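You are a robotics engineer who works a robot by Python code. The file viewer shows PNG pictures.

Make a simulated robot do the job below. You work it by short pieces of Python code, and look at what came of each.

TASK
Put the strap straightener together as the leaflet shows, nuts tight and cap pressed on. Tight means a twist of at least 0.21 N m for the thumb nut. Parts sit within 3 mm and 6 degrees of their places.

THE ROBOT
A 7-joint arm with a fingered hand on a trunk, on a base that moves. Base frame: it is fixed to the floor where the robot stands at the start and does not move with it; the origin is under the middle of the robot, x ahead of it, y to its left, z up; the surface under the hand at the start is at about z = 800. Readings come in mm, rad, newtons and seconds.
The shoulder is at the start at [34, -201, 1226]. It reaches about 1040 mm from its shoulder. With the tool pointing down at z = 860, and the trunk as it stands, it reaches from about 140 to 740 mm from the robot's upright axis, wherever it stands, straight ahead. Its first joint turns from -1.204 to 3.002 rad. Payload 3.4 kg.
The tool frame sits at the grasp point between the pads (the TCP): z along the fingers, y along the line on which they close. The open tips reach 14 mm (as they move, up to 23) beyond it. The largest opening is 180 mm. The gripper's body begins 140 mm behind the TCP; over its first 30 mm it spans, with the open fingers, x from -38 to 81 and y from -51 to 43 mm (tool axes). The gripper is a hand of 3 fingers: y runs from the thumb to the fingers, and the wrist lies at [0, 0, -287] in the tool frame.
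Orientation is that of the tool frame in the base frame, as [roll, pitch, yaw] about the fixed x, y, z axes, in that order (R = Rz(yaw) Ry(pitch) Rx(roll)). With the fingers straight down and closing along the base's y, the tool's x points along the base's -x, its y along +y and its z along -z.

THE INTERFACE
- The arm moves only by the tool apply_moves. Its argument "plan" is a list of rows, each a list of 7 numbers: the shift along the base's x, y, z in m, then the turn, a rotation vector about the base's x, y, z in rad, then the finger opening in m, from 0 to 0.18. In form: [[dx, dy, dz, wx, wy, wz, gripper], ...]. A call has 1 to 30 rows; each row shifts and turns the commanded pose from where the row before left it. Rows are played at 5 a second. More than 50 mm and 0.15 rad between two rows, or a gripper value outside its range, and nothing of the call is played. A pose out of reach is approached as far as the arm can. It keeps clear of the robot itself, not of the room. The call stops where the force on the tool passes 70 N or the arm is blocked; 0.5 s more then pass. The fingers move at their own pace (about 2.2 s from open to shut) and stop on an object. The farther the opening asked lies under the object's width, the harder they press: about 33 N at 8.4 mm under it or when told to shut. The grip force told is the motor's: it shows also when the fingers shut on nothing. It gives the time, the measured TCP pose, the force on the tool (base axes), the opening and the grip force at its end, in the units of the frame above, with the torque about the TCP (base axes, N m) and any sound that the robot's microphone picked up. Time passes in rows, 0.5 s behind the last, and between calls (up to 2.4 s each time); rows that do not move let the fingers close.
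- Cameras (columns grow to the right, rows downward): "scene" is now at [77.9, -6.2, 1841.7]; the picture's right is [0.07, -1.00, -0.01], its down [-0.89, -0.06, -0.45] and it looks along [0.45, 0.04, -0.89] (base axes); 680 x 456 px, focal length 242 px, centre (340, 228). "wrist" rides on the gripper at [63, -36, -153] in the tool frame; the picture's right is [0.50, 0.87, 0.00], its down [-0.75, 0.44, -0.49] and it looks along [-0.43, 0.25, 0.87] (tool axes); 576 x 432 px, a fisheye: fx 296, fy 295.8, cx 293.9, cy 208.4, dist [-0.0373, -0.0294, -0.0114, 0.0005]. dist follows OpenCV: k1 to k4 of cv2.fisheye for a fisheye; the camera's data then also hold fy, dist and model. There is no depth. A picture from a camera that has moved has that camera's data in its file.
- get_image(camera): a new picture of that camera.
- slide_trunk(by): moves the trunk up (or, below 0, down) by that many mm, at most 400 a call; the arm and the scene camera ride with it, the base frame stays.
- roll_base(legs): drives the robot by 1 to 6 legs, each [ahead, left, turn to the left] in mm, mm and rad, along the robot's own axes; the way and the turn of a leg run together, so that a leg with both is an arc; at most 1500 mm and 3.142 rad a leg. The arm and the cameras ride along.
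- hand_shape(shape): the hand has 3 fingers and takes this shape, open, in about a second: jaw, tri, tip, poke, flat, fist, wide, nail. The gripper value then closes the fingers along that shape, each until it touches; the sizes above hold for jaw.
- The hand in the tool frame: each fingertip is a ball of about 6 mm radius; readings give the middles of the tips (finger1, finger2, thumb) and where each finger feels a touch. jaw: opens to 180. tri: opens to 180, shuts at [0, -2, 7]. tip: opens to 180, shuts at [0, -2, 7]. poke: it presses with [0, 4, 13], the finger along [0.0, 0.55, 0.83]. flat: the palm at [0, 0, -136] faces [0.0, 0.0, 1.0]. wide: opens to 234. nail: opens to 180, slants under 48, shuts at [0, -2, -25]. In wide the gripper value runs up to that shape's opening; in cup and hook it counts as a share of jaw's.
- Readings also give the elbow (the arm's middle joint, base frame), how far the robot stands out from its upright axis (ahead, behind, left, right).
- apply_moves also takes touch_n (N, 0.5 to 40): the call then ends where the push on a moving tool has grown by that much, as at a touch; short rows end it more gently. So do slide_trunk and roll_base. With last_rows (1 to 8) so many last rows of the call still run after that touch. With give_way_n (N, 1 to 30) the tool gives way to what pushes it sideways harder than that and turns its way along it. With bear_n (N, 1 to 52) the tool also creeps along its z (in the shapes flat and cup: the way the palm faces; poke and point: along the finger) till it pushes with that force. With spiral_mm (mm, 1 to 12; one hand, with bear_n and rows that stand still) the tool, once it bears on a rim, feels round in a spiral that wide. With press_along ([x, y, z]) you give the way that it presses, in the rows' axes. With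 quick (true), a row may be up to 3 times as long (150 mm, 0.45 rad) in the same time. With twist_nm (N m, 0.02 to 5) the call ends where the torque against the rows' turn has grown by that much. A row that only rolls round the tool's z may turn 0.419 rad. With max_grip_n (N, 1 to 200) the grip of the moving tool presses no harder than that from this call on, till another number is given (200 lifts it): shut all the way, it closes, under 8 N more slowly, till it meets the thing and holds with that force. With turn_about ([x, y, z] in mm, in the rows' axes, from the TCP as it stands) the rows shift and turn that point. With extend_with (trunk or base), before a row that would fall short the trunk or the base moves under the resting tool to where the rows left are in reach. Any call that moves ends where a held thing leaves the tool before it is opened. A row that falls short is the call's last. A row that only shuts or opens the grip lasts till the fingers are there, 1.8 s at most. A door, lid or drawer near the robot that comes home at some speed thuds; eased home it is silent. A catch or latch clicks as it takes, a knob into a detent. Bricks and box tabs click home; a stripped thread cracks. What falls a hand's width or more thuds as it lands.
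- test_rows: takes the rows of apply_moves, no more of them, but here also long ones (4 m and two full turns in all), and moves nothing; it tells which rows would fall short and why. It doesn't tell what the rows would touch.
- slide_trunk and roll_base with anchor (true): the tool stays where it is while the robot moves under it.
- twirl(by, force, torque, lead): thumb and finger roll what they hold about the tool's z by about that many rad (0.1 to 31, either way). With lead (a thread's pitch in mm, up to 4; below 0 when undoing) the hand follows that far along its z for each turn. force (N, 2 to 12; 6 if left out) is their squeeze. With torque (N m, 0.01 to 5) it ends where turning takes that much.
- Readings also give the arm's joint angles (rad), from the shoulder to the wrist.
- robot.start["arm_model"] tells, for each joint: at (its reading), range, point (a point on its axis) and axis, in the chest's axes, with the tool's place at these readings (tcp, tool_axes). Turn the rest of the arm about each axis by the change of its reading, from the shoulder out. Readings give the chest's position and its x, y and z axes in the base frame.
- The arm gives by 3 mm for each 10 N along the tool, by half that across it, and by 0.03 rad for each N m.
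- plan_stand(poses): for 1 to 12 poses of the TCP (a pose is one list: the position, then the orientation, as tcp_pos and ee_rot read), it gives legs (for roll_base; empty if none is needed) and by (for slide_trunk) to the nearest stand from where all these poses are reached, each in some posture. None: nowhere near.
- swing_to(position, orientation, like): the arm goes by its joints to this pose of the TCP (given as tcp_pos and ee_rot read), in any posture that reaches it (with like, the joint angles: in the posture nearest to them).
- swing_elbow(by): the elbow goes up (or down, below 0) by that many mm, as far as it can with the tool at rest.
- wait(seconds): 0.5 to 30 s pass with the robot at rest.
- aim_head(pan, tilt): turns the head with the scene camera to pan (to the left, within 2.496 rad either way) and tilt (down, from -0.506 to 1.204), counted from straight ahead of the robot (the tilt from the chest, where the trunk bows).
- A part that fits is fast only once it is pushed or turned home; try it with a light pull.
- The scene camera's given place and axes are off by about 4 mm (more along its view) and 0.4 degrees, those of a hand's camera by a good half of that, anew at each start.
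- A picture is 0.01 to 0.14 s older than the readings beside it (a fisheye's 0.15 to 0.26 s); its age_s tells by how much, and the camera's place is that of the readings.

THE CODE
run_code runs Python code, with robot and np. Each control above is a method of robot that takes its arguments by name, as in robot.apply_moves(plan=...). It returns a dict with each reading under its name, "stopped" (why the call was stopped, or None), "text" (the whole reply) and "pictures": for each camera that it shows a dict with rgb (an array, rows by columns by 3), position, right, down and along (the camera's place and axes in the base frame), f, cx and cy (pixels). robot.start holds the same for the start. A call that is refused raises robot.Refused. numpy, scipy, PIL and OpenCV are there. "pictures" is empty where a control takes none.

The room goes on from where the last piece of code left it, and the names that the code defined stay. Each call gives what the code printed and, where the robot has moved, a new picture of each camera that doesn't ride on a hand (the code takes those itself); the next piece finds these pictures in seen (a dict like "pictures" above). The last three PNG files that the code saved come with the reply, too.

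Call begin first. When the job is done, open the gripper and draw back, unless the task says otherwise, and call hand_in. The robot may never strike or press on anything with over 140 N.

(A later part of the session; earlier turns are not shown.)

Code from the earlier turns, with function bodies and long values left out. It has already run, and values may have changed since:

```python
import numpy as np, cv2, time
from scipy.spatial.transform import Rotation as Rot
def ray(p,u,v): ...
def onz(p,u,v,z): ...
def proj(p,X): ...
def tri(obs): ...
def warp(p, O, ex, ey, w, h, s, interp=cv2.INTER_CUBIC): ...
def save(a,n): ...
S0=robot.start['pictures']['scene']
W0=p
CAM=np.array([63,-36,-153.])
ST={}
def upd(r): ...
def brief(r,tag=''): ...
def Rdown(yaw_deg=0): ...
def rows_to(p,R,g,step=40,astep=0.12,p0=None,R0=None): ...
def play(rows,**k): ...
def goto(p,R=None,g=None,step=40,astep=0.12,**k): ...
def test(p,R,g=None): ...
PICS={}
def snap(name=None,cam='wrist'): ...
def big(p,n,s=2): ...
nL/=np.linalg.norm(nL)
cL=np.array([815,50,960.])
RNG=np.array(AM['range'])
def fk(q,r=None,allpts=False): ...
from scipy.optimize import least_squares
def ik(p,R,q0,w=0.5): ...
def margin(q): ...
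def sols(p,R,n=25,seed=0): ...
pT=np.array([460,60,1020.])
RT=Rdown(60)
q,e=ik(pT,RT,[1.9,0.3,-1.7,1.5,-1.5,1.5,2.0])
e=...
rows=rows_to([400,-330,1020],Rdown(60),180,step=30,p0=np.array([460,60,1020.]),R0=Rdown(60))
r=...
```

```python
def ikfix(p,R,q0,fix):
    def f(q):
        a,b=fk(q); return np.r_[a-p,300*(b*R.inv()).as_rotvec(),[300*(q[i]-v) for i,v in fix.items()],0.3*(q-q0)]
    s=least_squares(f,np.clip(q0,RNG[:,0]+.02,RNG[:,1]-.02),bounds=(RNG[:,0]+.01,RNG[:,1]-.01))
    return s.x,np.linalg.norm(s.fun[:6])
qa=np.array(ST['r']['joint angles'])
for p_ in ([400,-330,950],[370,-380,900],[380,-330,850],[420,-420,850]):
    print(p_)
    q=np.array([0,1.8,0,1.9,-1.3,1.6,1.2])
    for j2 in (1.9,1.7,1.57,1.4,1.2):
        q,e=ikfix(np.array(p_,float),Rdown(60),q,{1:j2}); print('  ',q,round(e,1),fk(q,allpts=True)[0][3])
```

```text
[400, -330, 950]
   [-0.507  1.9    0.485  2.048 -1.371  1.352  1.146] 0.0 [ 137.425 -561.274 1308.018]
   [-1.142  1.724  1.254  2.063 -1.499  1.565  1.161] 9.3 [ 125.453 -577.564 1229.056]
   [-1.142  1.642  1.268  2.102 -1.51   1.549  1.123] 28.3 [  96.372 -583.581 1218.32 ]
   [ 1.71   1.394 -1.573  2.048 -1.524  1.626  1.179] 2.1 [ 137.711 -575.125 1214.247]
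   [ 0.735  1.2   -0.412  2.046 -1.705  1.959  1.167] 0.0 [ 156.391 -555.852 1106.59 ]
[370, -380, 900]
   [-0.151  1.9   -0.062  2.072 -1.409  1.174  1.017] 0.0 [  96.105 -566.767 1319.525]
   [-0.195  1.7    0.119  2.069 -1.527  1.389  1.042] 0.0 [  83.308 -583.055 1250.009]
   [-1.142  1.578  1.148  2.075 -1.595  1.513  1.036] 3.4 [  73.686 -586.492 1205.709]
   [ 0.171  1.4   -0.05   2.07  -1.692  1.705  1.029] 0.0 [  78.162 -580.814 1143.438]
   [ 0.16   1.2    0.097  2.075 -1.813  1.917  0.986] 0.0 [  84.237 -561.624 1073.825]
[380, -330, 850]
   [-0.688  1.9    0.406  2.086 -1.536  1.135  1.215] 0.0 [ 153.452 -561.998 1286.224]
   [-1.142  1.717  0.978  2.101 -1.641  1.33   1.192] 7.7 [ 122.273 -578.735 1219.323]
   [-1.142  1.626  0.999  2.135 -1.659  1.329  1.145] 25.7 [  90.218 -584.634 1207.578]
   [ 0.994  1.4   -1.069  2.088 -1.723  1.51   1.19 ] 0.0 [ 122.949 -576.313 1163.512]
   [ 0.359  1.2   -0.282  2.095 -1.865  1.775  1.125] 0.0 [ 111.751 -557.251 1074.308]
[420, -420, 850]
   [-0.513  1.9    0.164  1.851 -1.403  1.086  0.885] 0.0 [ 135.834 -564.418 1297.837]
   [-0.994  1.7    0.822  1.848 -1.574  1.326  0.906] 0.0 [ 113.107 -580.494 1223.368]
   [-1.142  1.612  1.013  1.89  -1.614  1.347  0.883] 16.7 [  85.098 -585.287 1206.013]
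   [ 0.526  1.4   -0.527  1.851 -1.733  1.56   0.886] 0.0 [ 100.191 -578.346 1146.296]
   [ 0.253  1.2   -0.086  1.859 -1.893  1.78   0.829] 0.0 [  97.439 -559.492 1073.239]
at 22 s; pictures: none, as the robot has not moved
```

```python
r=upd(robot.slide_trunk(by=100)); brief(r); print(r['joint angles'],r['chest position'])
r=goto([355,-385,1000],Rdown(60)); brief(r); print(r['joint angles'],r['elbow'],r['chest position'])
r=upd(robot.swing_elbow(by=-200)); brief(r); print(r['joint angles'],r['elbow'],r['chest position'])
print(robot.test_rows(plan=[[0.15,0.5,0,0,0,0,0.18]])['text'])
```

```text
p [ 400.4 -331.  1120.3] rot [ 3.138  0.002 -2.097] F [0.1, -1.0, -0.8] T [-0.01, 0.01, -0.03] gap 179.9 gf 0.2 stop: None
[-0.312, 2.093, 0.286, 1.99, -1.143, 1.311, 1.047] [5.5, -6.1, 1308.9]
 p [ 354.5 -385.6  998.2] rot [ 3.14   0.001 -2.088] F [0.4, 1.0, -0.9] T [0.01, 0.02, 0.0] gap 179.9 gf 0.0 stop: None
[-0.209, 1.836, -0.012, 2.073, -1.456, 1.243, 1.03] [79.7, -572.6, 1400.9] [4.7, -8.2, 1309.5]
 p [ 355.  -386.6  997. ] rot [-3.141 -0.002 -2.089] F [-0.2, 0.2, 0.0] T [0.01, 0.0, 0.02] gap 179.9 gf 0.1 stop: None
[-0.279, 1.644, 0.225, 2.075, -1.55, 1.48, 1.04] [61.1, -582.6, 1321.3] [6.4, -7.6, 1297.0]
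would fall short: row 1 (row 1: joint 1, 2 at its end (1 is at the shoulder); short by 197.0 mm and 0.0 rad; another posture of the arm reaches the last pose; with extend_with the robot looks for a place from which the rows are in reach)
fingertips at the last pose, as now bent (base frame): [[422.0, 67.0, 993.0], [504.0, 211.0, 992.0], [588.0, 68.0, 993.0]]
at 27 s; pictures: scene
```

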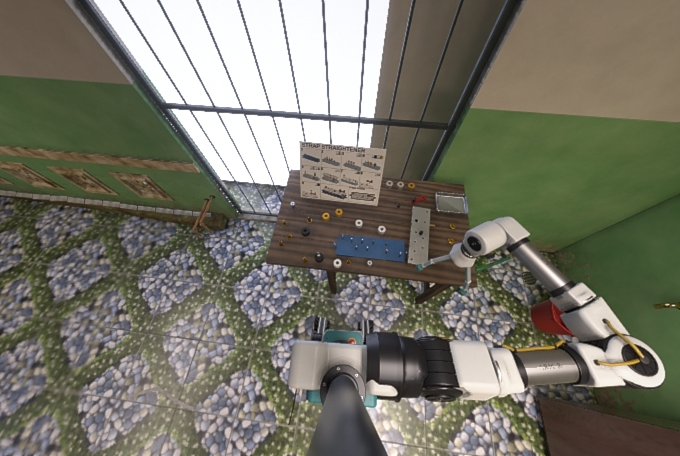

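```python
pT=np.array([350,-385,1000.]); RT=Rdown(60)
q,e=ikfix(pT,RT,np.array([0,1.2,0.1,2.07,-1.8,1.9,1.0]),{1:1.25}); print(q,e)
try:
    r=upd(robot.swing_to(position=list(pT),orientation=list(RT.as_euler('xyz')),like=[float(x) for x in q])); print(r['text'])
except robot.Refused as e: print('refused',e)
print(robot.test_rows(plan=[[0.15,0.5,0,0,0,0,0.18]])['text'])
```

```text
[ 0.065  1.25   0.14   2.082 -1.767  1.89   0.988] 2.807560198299352e-05
time: 29.6
tcp_pos: [349.6, -385.1, 1000.6]
ee_rot: [-3.14, -0.002, -2.097]
force: [-0.5, 0.8, -0.6]
ft_torque: [0.0, -0.01, -0.01]
finger_gap: 179.9
gripper_force: 0.1
shape: jaw
fingertips: [[83.0, 48.0, 6.3], [-82.8, 47.7, 7.7], [-0.1, -96.7, 7.2]]
joint angles: [0.07, 1.414, 0.033, 2.094, -1.669, 1.73, 1.044]
elbow: [60.3, -579.9, 1238.6]
trunk travel left (down, up): [-403.0, 140.0]
robot x, y, heading: [-1.8, -1.0, -0.008]
stands out: [442.0, 257.0, 239.0, 666.0]
chest position: [6.5, -7.6, 1296.8]
chest axes: [[0.9999, 0.0001, -0.0158], [0.0, 1.0, 0.0059], [0.0158, -0.0059, 0.9999]]
head pan, tilt: [0.068, 1.1]
every row is in reach
fingertips at the last pose, as now bent (base frame): [[417.0, 67.0, 993.0], [500.0, 211.0, 993.0], [583.0, 67.0, 993.0]]
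at 30 s; pictures: scene
```

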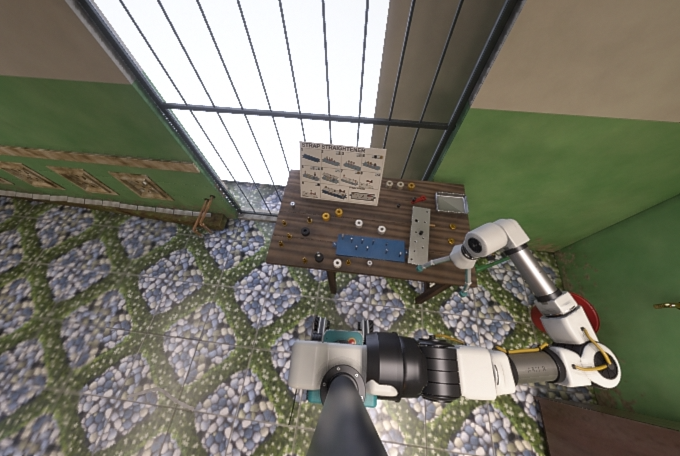

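```python
def jj(r): print('    q',r['joint angles'],'el',r['elbow'],'ch',r['chest position'])
for p_ in ([420,-280,1000],[480,-130,1000],[520,30,1000]):
    r=goto(p_,Rdown(30),step=30); brief(r); jj(r)
for yaw in (-30,0,30):
  for pit in (-40,):
    RL=Rot.from_euler('y',pit,degrees=True)*Rdown(yaw)
    al=RL.apply([-0.43,0.25,0.87])
    pc=cL-330*al
    pt=pc-RL.apply(CAM)
    print(yaw,pit,al,al@nL,pt,test(pt,RL).split('\n')[0][:150])
big(snap('o3'),'a.png')
```

```text
p [ 419.6 -280.8  997.5] rot [ 3.141  0.004 -2.612] F [0.7, 0.6, -0.2] T [0.01, -0.04, 0.02] gap 179.9 gf 0.0 stop: None
    q [0.869, 1.091, -0.723, 2.004, -1.785, 1.866, 1.787] el [188.7, -532.1, 1190.2] ch [5.9, -7.4, 1301.9]
 p [ 481.3 -130.5 1001.3] rot [ 3.141 -0.004 -2.621] F [0.3, -0.2, -0.2] T [-0.01, -0.02, 0.0] gap 179.9 gf 0.0 stop: None
    q [1.244, 0.73, -1.161, 1.794, -1.782, 1.801, 2.04] el [314.5, -436.3, 1218.6] ch [6.6, -3.7, 1307.2]
 p [519.3  30.3 999.9] rot [-3.14  -0.004 -2.619] F [0.5, 0.3, -0.3] T [-0.03, 0.01, 0.02] gap 179.9 gf 0.0 stop: None
    q [1.346, 0.325, -1.276, 1.485, -1.819, 1.766, 2.152] el [389.1, -294.2, 1229.9] ch [8.3, -1.3, 1307.5]
-30 -40 [ 0.94   0.002 -0.347] -0.9989940415195868 [ 658.648   49.18  1003.86 ] every row is in reach
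0 -40 [ 0.889  0.25  -0.39 ] -0.9774097230770658 [ 668.361    3.5   1012.011] every row is in reach
30 -40 [ 0.749  0.432 -0.507] -0.8894515646905543 [ 694.269  -29.72  1033.75 ] every row is in reach
at 36 s; pictures: scene, a.png
```

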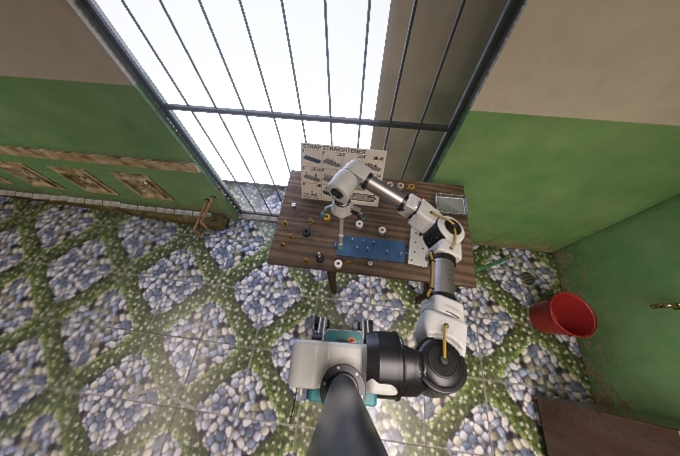

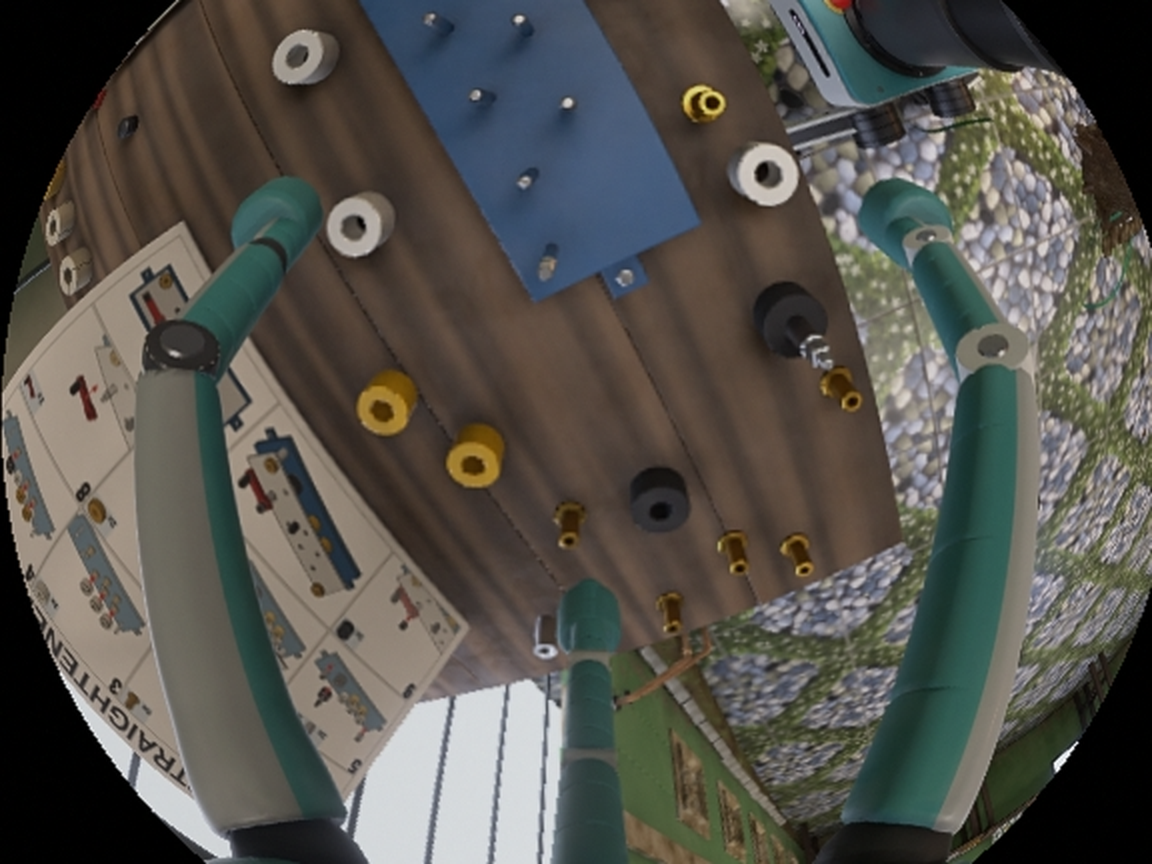

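```python
RL=Rot.from_euler('y',-50,degrees=True)*Rdown(-15)
r=goto([650,30,1010],RL,step=30); brief(r); jj(r)
r=upd(robot.wait(seconds=0.5))
big(snap('L0'),'a.png',2.5)
```

```text
p [ 651.1   32.1 1013.5] rot [2.838 0.835 2.745] F [-0.6, 0.0, -0.3] T [-0.03, 0.0, -0.02] gap 179.9 gf 0.0 stop: None
    q [1.101, 0.38, -1.176, 1.861, -2.801, 1.588, 3.018] el [353.5, -316.9, 1152.9] ch [6.3, -3.5, 1310.0]
at 39 s; pictures: scene, a.png
```

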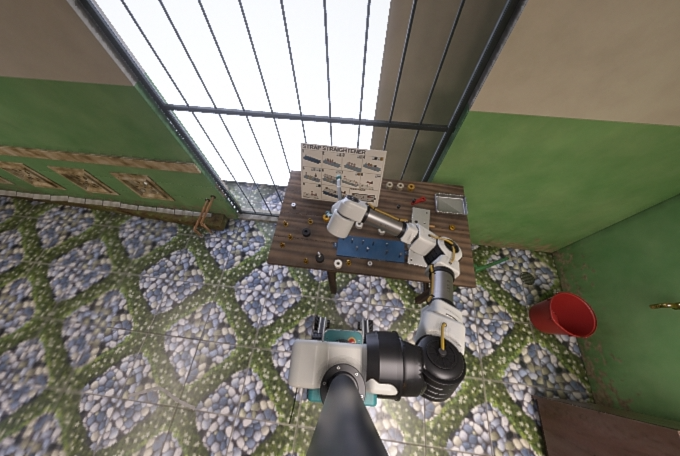

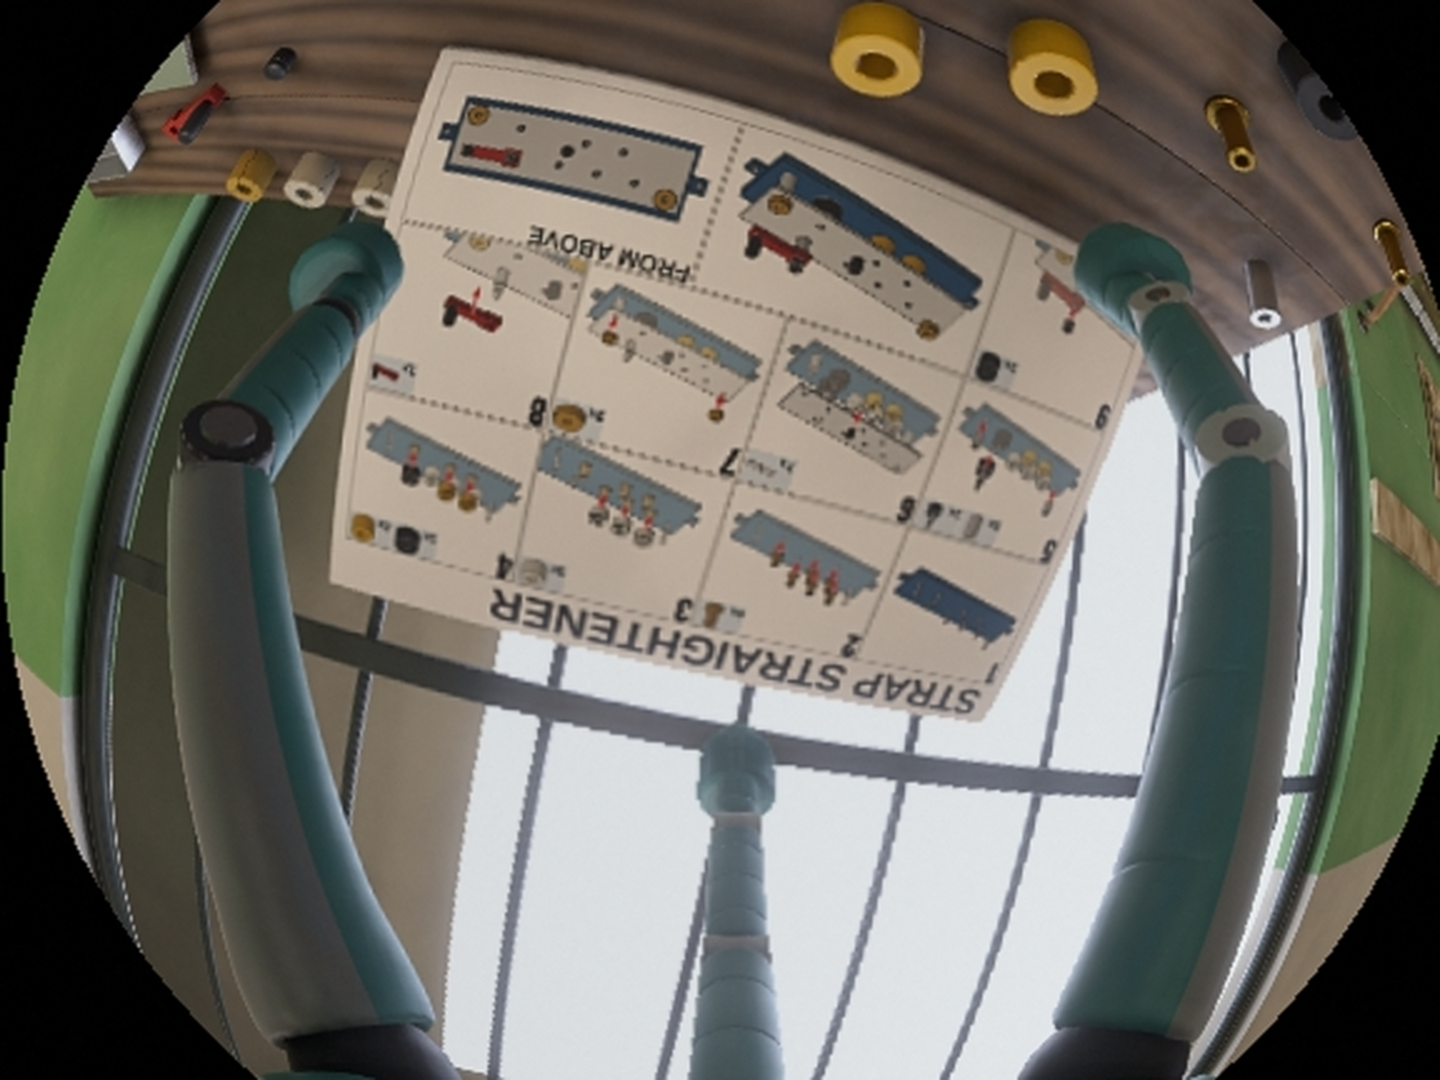

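```python
L0=PICS['L0']; o3=PICS['o3']; o1=PICS['o1']
def u(x,y,s): return ((x+.5)/s-.5,(y+.5)/s-.5)
br,e1=tri([(L0,*u(443,48,2.5)),(o3,*u(184,222,2)),(o1,*u(449,558,2))]);print(br,e1)
bl,e1=tri([(o3,*u(468,628,2)),(o1,*u(673,735,2)),(W0,*u(820,688,2))]);print(bl,e1)
tl,e1=tri([(L0,*u(983,720,2.5)),(S0,250+278/6-.5,120+86/6-.5)]);print(tl,e1)
tr,e1=tri([(L0,*u(330,582,2.5)),(S0,250+835/6-.5,120+132/6-.5)]);print(tr,e1)
cL=(br+bl+tl+tr)/4; exL=(br-bl+tr-tl); print(np.linalg.norm(exL)/2); exL/=np.linalg.norm(exL); eyL=(br-tr+bl-tl); print(np.linalg.norm(eyL)/2); eyL-=exL*(eyL@exL); eyL/=np.linalg.norm(eyL); nL=np.cross(eyL,exL); print(cL,exL,eyL,nL)
save(warp(L0,cL,exL,eyL,440,340,3.5,cv2.INTER_LANCZOS4),'a.png')
```

```text
[ 751.452 -146.811  801.655] [array([0.09, 2.1 ]), array([-0.31, -0.19]), array([ 0.95, -1.4 ])]
[780.842 272.605 807.29 ] [array([ 0.9 , -0.54]), array([ 0.17, -0.45]), array([-0.39,  0.92])]
[ 932.127  259.212 1061.629] [array([-2.11,  0.17]), array([-0.69,  0.41])]
[ 910.354 -161.407 1063.156] [array([1.02, 0.55]), array([0.39, 0.21])]
420.80103450331814
301.2845011752656
[843.694  55.9   933.433] [-0.061 -0.998 -0.005] [-0.515  0.036 -0.856] [-0.855  0.05   0.517]
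at 39 s; pictures: a.png
```

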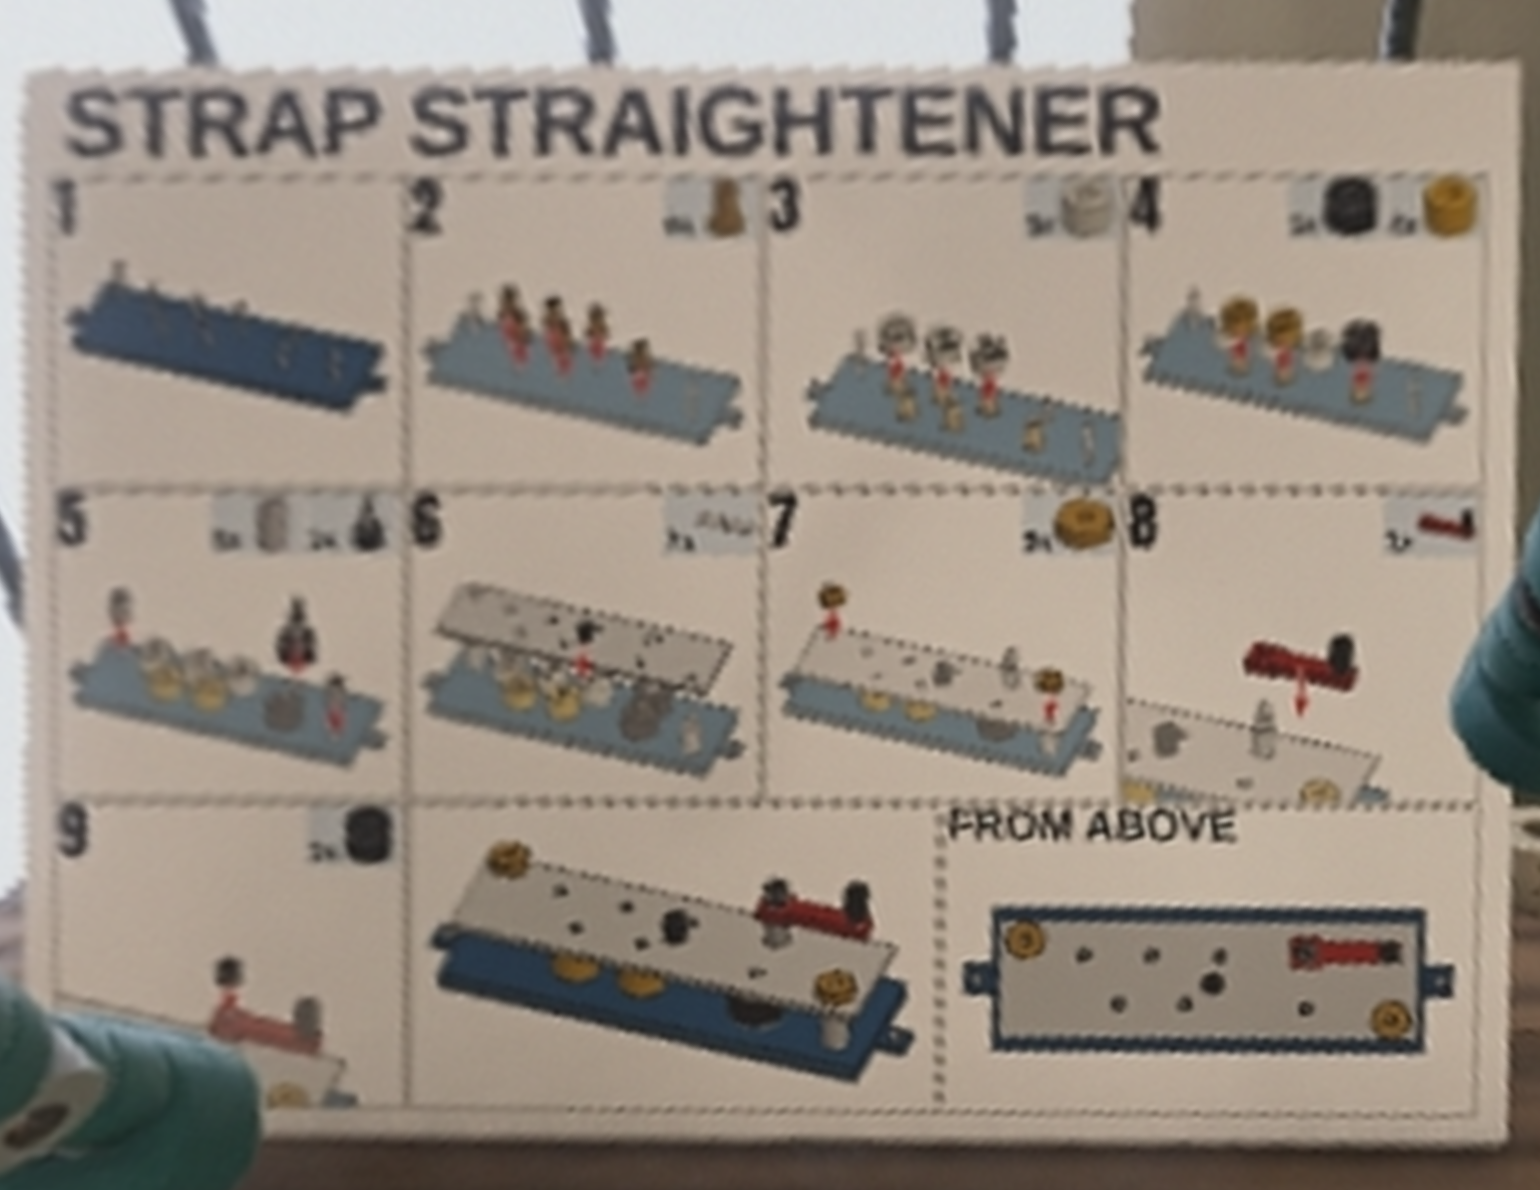

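```python
RL=Rot.from_euler('y',-52,degrees=True)*Rdown(15)
def Lpose(a,b,R=RL,clear=35):
    # panel point (a right,b down) seen ~12deg off the tool axis toward the fingers
    X=cL+a*exL+b*eyL
    d=R.apply(np.array([-0.25,0.145,0.96])); 
    tips=np.array([[83,48,14],[-83,48,14],[0,-96,14.]])
    for D in range(150,400,2):
        p=X-D*d-R.apply(CAM)
        tp=p+R.apply(tips)
        if np.min((tp-cL)@nL)>clear+6 and tp[:,2].min()>870: return p,D,tp
LP=[(-50,-65),(50,-65),(150,-65),(150,20),(50,20),(-50,20),(-150,20),(-150,95),(-30,95),(120,95)]
for a,b in LP:
    p_,D,tp=Lpose(a,b); print(a,b,p_,D,tp[:,2].min().round(),test(p_,RL).split('\n')[0][:120])
```

```text
-50 -65 [ 833.188  108.296 1032.994] 226 951.0 every row is in reach
50 -65 [ 827.109    8.482 1032.506] 226 951.0 every row is in reach
150 -65 [ 821.03   -91.331 1032.018] 226 950.0 every row is in reach
150 20 [777.215 -88.307 959.244] 226 878.0 every row is in reach
50 20 [783.294  11.507 959.732] 226 878.0 every row is in reach
-50 20 [789.374 111.321 960.22 ] 226 879.0 every row is in reach
-150 20 [795.453 211.135 960.708] 226 879.0 every row is in reach
-150 95 [642.126 187.184 952.436] 356 871.0 every row is in reach
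-30 95 [634.831  67.407 951.851] 356 870.0 every row is in reach
120 95 [623.947 -82.723 951.979] 358 870.0 every row is in reach
at 39 s; pictures: scene
```

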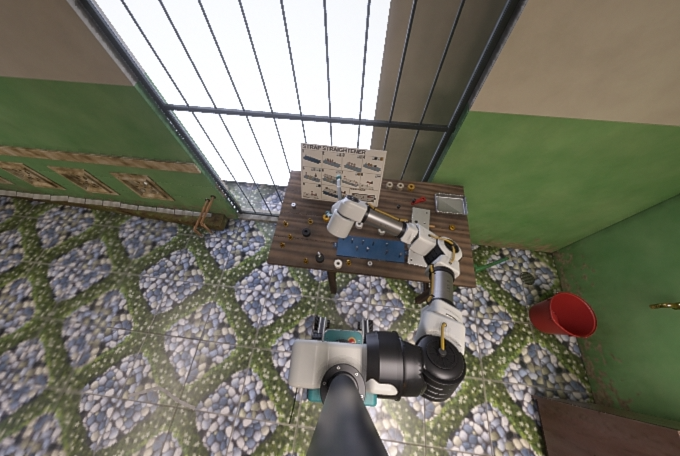

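```python
def settle(t=0.5): return upd(robot.wait(seconds=t))
r=goto([700,60,1030],RL,step=30); settle(); brief(ST['r']); jj(ST['r'])
for i,(a,b) in enumerate(LP[:7]):
    p_,D,tp=Lpose(a,b)
    r=goto(p_,RL,step=20); r=settle(); brief(r); jj(r)
    snap('L%d'%(i+1))
    if np.linalg.norm(ST['p']-p_)>6 or r['stopped']: print('off'); break
def panel(name,a,b,w=110,h=100,s=7):
    return warp(PICS[name],cL+a*exL+b*eyL,exL,eyL,w,h,s,cv2.INTER_LANCZOS4)
save(np.vstack([np.hstack([panel('L1',-52,-75),panel('L2',50,-75)]),np.hstack([panel('L3',152,-75),panel('L7',-154,15)])]),'a.png')
save(np.vstack([np.hstack([panel('L6',-52,15),panel('L5',50,15)]),np.hstack([panel('L4',152,15),panel('L7',-154,102)])]),'b.png')
save(np.vstack([panel('L6',-28,102,170,100),panel('L4',125,102,170,100)]),'c.png')
```

```text
p [ 700.8   58.7 1027.1] rot [-2.819  0.868 -2.729] F [0.1, 0.1, 0.4] T [-0.03, 0.02, -0.01] gap 179.9 gf 0.2 stop: None
    q [1.257, 0.305, -1.3, 1.669, -2.74, 1.477, 2.557] el [385.1, -286.0, 1195.9] ch [6.7, -3.2, 1310.0]
 p [ 831.   109.5 1033.6] rot [-2.819  0.868 -2.729] F [-0.3, 0.4, -0.3] T [-0.01, 0.0, -0.01] gap 179.9 gf 0.1 stop: None
    q [1.395, 0.049, -1.367, 1.025, -2.621, 1.141, 2.416] el [404.9, -187.9, 1248.2] ch [8.3, -1.9, 1309.1]
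 p [ 828.     9.4 1031.8] rot [-2.824  0.861 -2.737] F [-0.7, 0.6, -0.5] T [-0.02, -0.02, 0.01] gap 179.9 gf 0.0 stop: None
    q [1.372, 0.291, -1.353, 1.239, -2.576, 1.133, 2.375] el [395.2, -281.0, 1236.3] ch [8.5, -2.6, 1308.1]
 p [ 820.6  -93.8 1030.8] rot [-2.824  0.867 -2.73 ] F [-0.9, -0.5, -0.3] T [0.01, 0.02, 0.01] gap 179.9 gf 0.2 stop: None
    q [1.365, 0.531, -1.365, 1.395, -2.513, 1.054, 2.327] el [362.0, -369.7, 1239.3] ch [7.7, -4.8, 1308.4]
 p [777.9 -88.2 961.1] rot [-2.824  0.867 -2.73 ] F [0.5, -0.2, -0.3] T [0.02, 0.01, -0.01] gap 179.9 gf 0.1 stop: None
    q [1.262, 0.56, -1.407, 1.52, -2.655, 1.066, 2.477] el [347.9, -379.2, 1205.4] ch [7.4, -4.8, 1307.9]
 p [784.9  11.4 958.4] rot [-2.817  0.866 -2.729] F [0.3, 0.5, -0.1] T [-0.02, 0.0, -0.01] gap 179.9 gf 0.0 stop: None
    q [1.253, 0.326, -1.395, 1.377, -2.724, 1.155, 2.517] el [378.1, -295.4, 1193.1] ch [8.4, -3.2, 1310.5]
 p [787.4 113.8 959.7] rot [-2.816  0.866 -2.729] F [0.3, 0.7, -0.2] T [-0.03, -0.02, 0.01] gap 179.9 gf 0.0 stop: None
    q [1.265, 0.079, -1.386, 1.161, -2.763, 1.182, 2.531] el [391.7, -201.8, 1193.0] ch [7.8, -2.4, 1307.5]
 p [795.1 210.2 961.6] rot [-2.83   0.861 -2.739] F [-0.6, -0.5, -0.1] T [0.03, 0.02, 0.01] gap 179.9 gf 0.0 stop: None
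    q [1.353, -0.211, -1.489, 0.777, -2.665, 1.073, 2.553] el [384.6, -86.5, 1221.9] ch [7.7, -1.6, 1306.6]
at 57 s; pictures: scene, a.png, b.png, c.png
```

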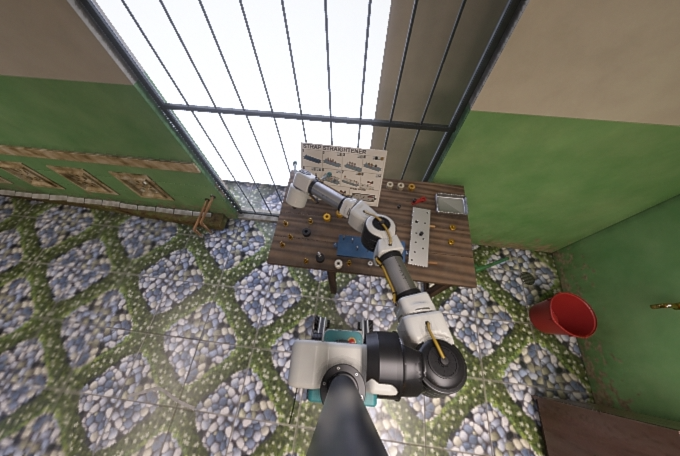

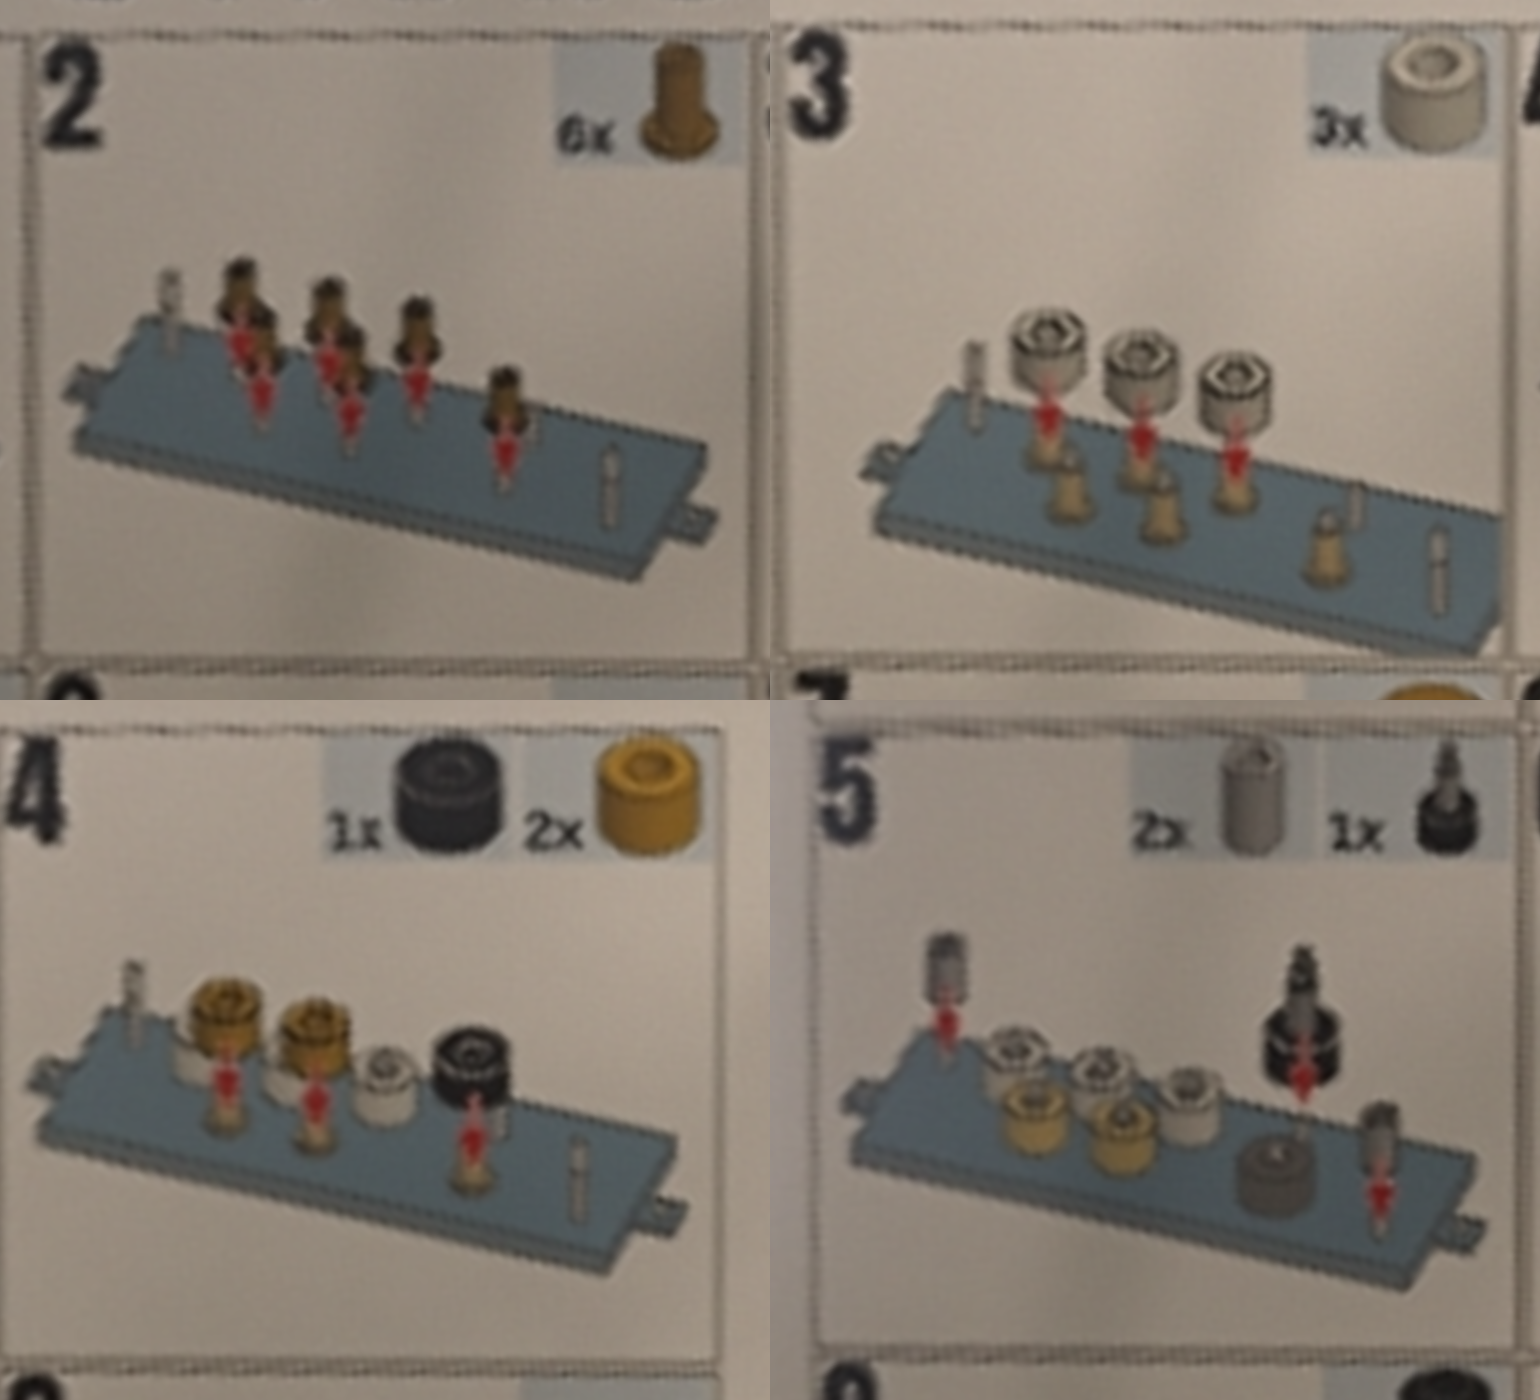

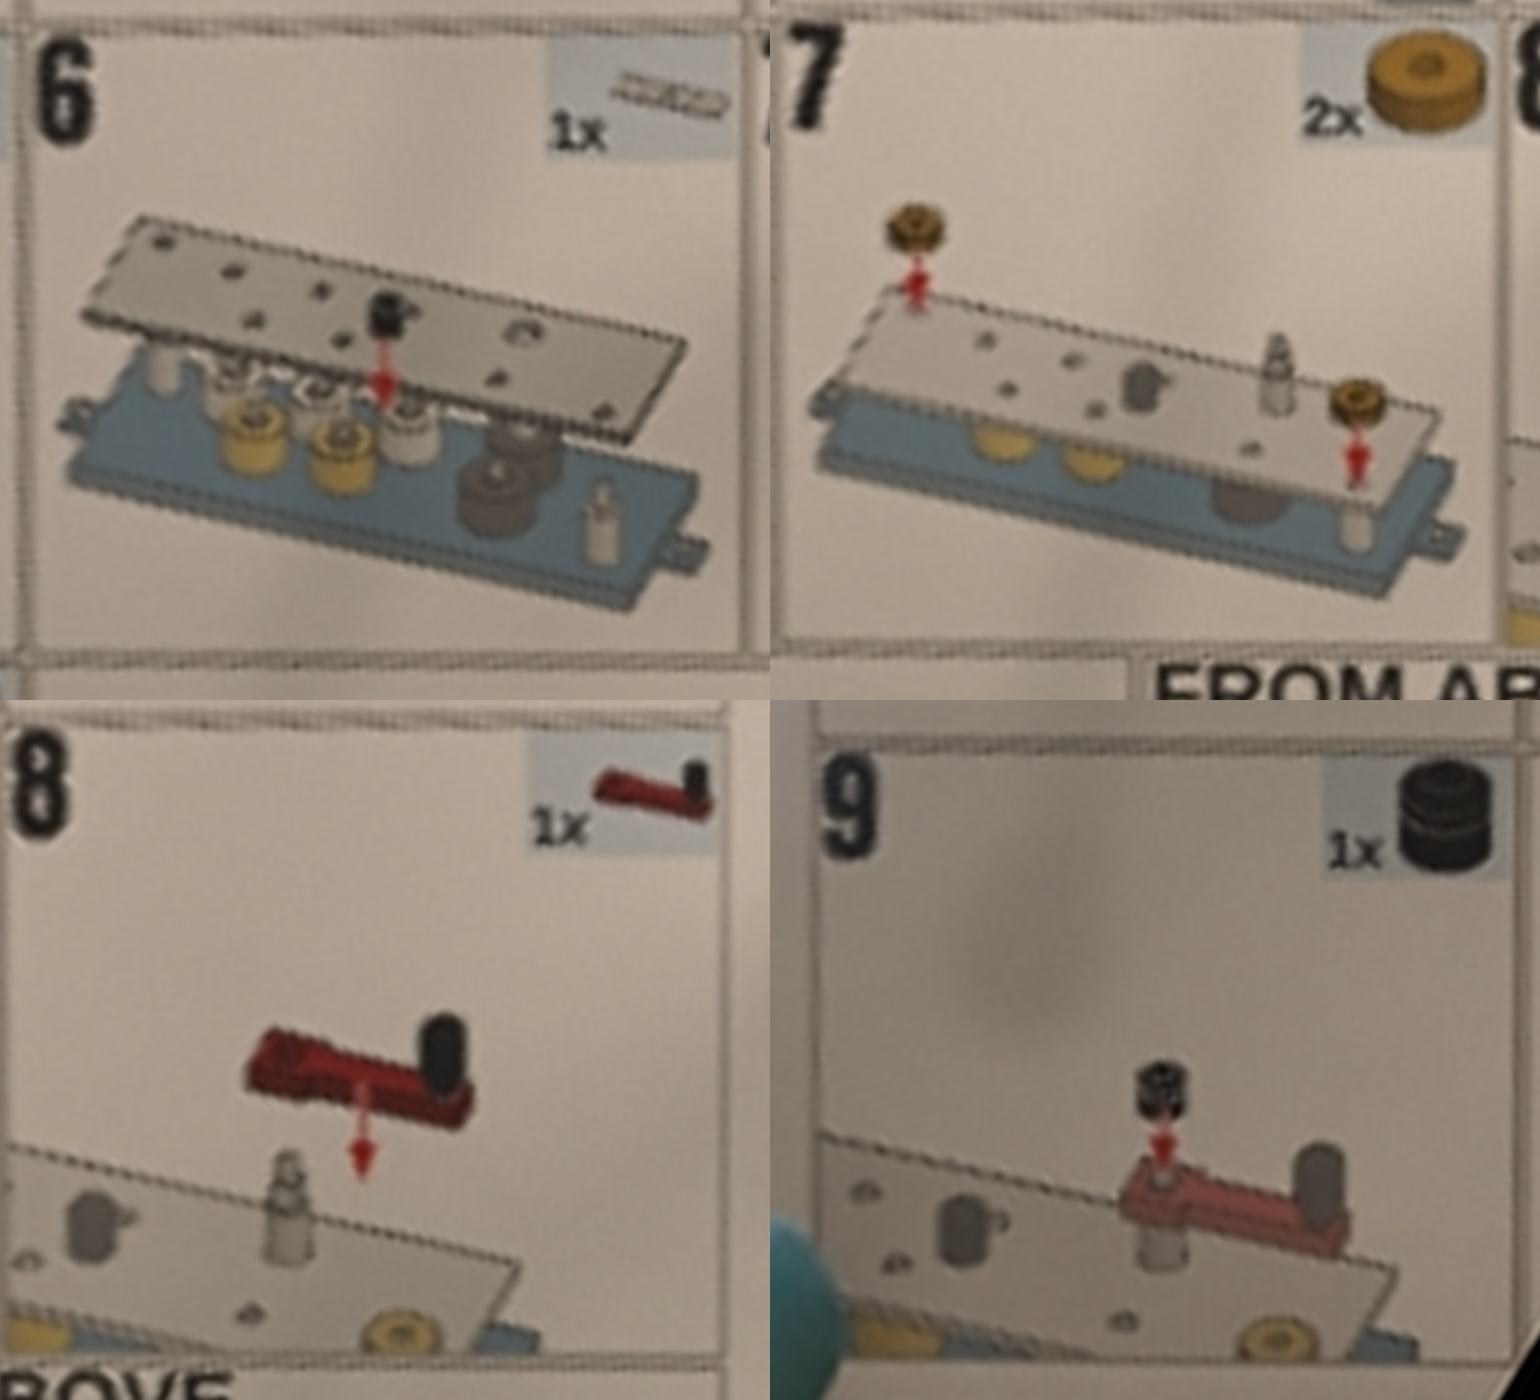

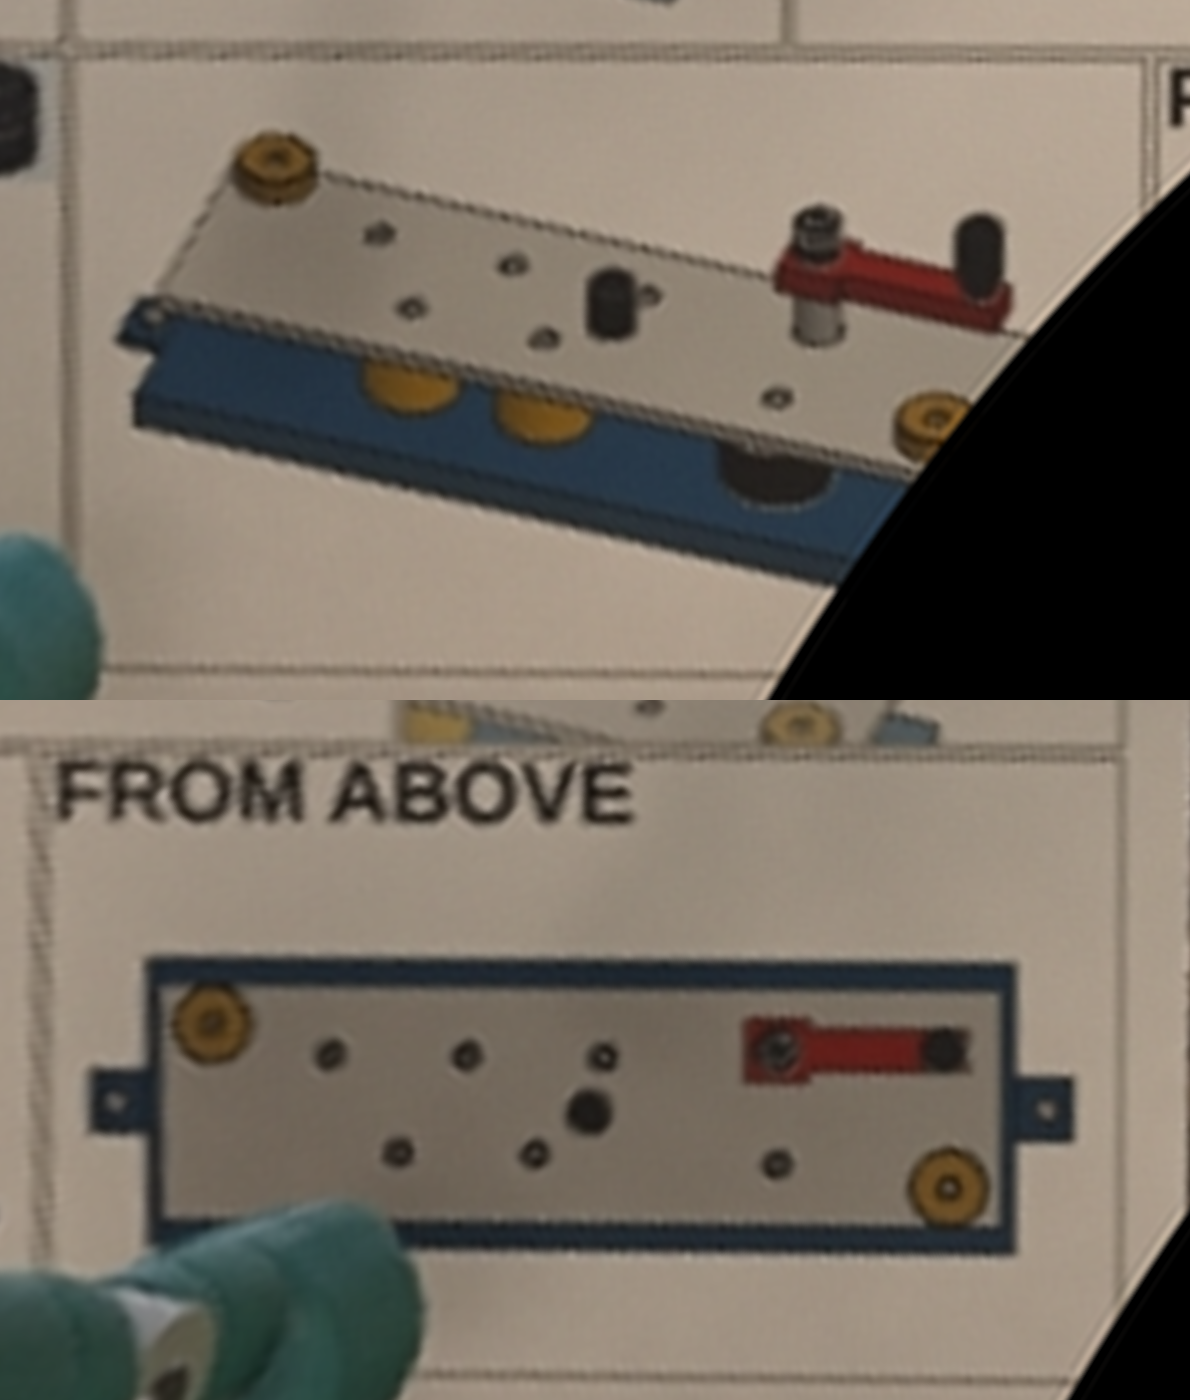

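```python
r=goto([680,150,1020],RL,step=30); brief(r)
r=goto([560,150,980],Rdown(60),step=30); r=settle(); brief(r); jj(r)
big(snap('s1'),'a.png',2.5)
r=goto([560,280,950],Rdown(60),step=30); r=settle(); brief(r); jj(r)
big(snap('s2'),'b.png',2.5)
```

```text
p [ 680.5  149.4 1020.4] rot [-2.823  0.866 -2.726] F [0.0, 0.0, -0.1] T [0.02, -0.01, -0.01] gap 179.9 gf 0.0 stop: None
 p [559.  150.7 979.6] rot [-3.139 -0.001 -2.091] F [0.6, 0.4, -0.8] T [0.01, 0.0, 0.03] gap 179.9 gf 0.0 stop: None
    q [1.431, 0.002, -1.426, 1.056, -1.778, 1.62, 1.557] el [405.9, -167.5, 1260.8] ch [7.5, -0.7, 1311.7]
 p [560.6 280.3 953.6] rot [ 3.141  0.006 -2.098] F [-0.4, -0.9, -0.1] T [0.0, -0.01, -0.01] gap 179.9 gf 0.1 stop: None
    q [1.424, -0.408, -1.44, 0.489, -1.81, 1.527, 1.419] el [359.7, -20.9, 1262.5] ch [7.1, 0.2, 1311.4]
at 64 s; pictures: scene, a.png, b.png
```

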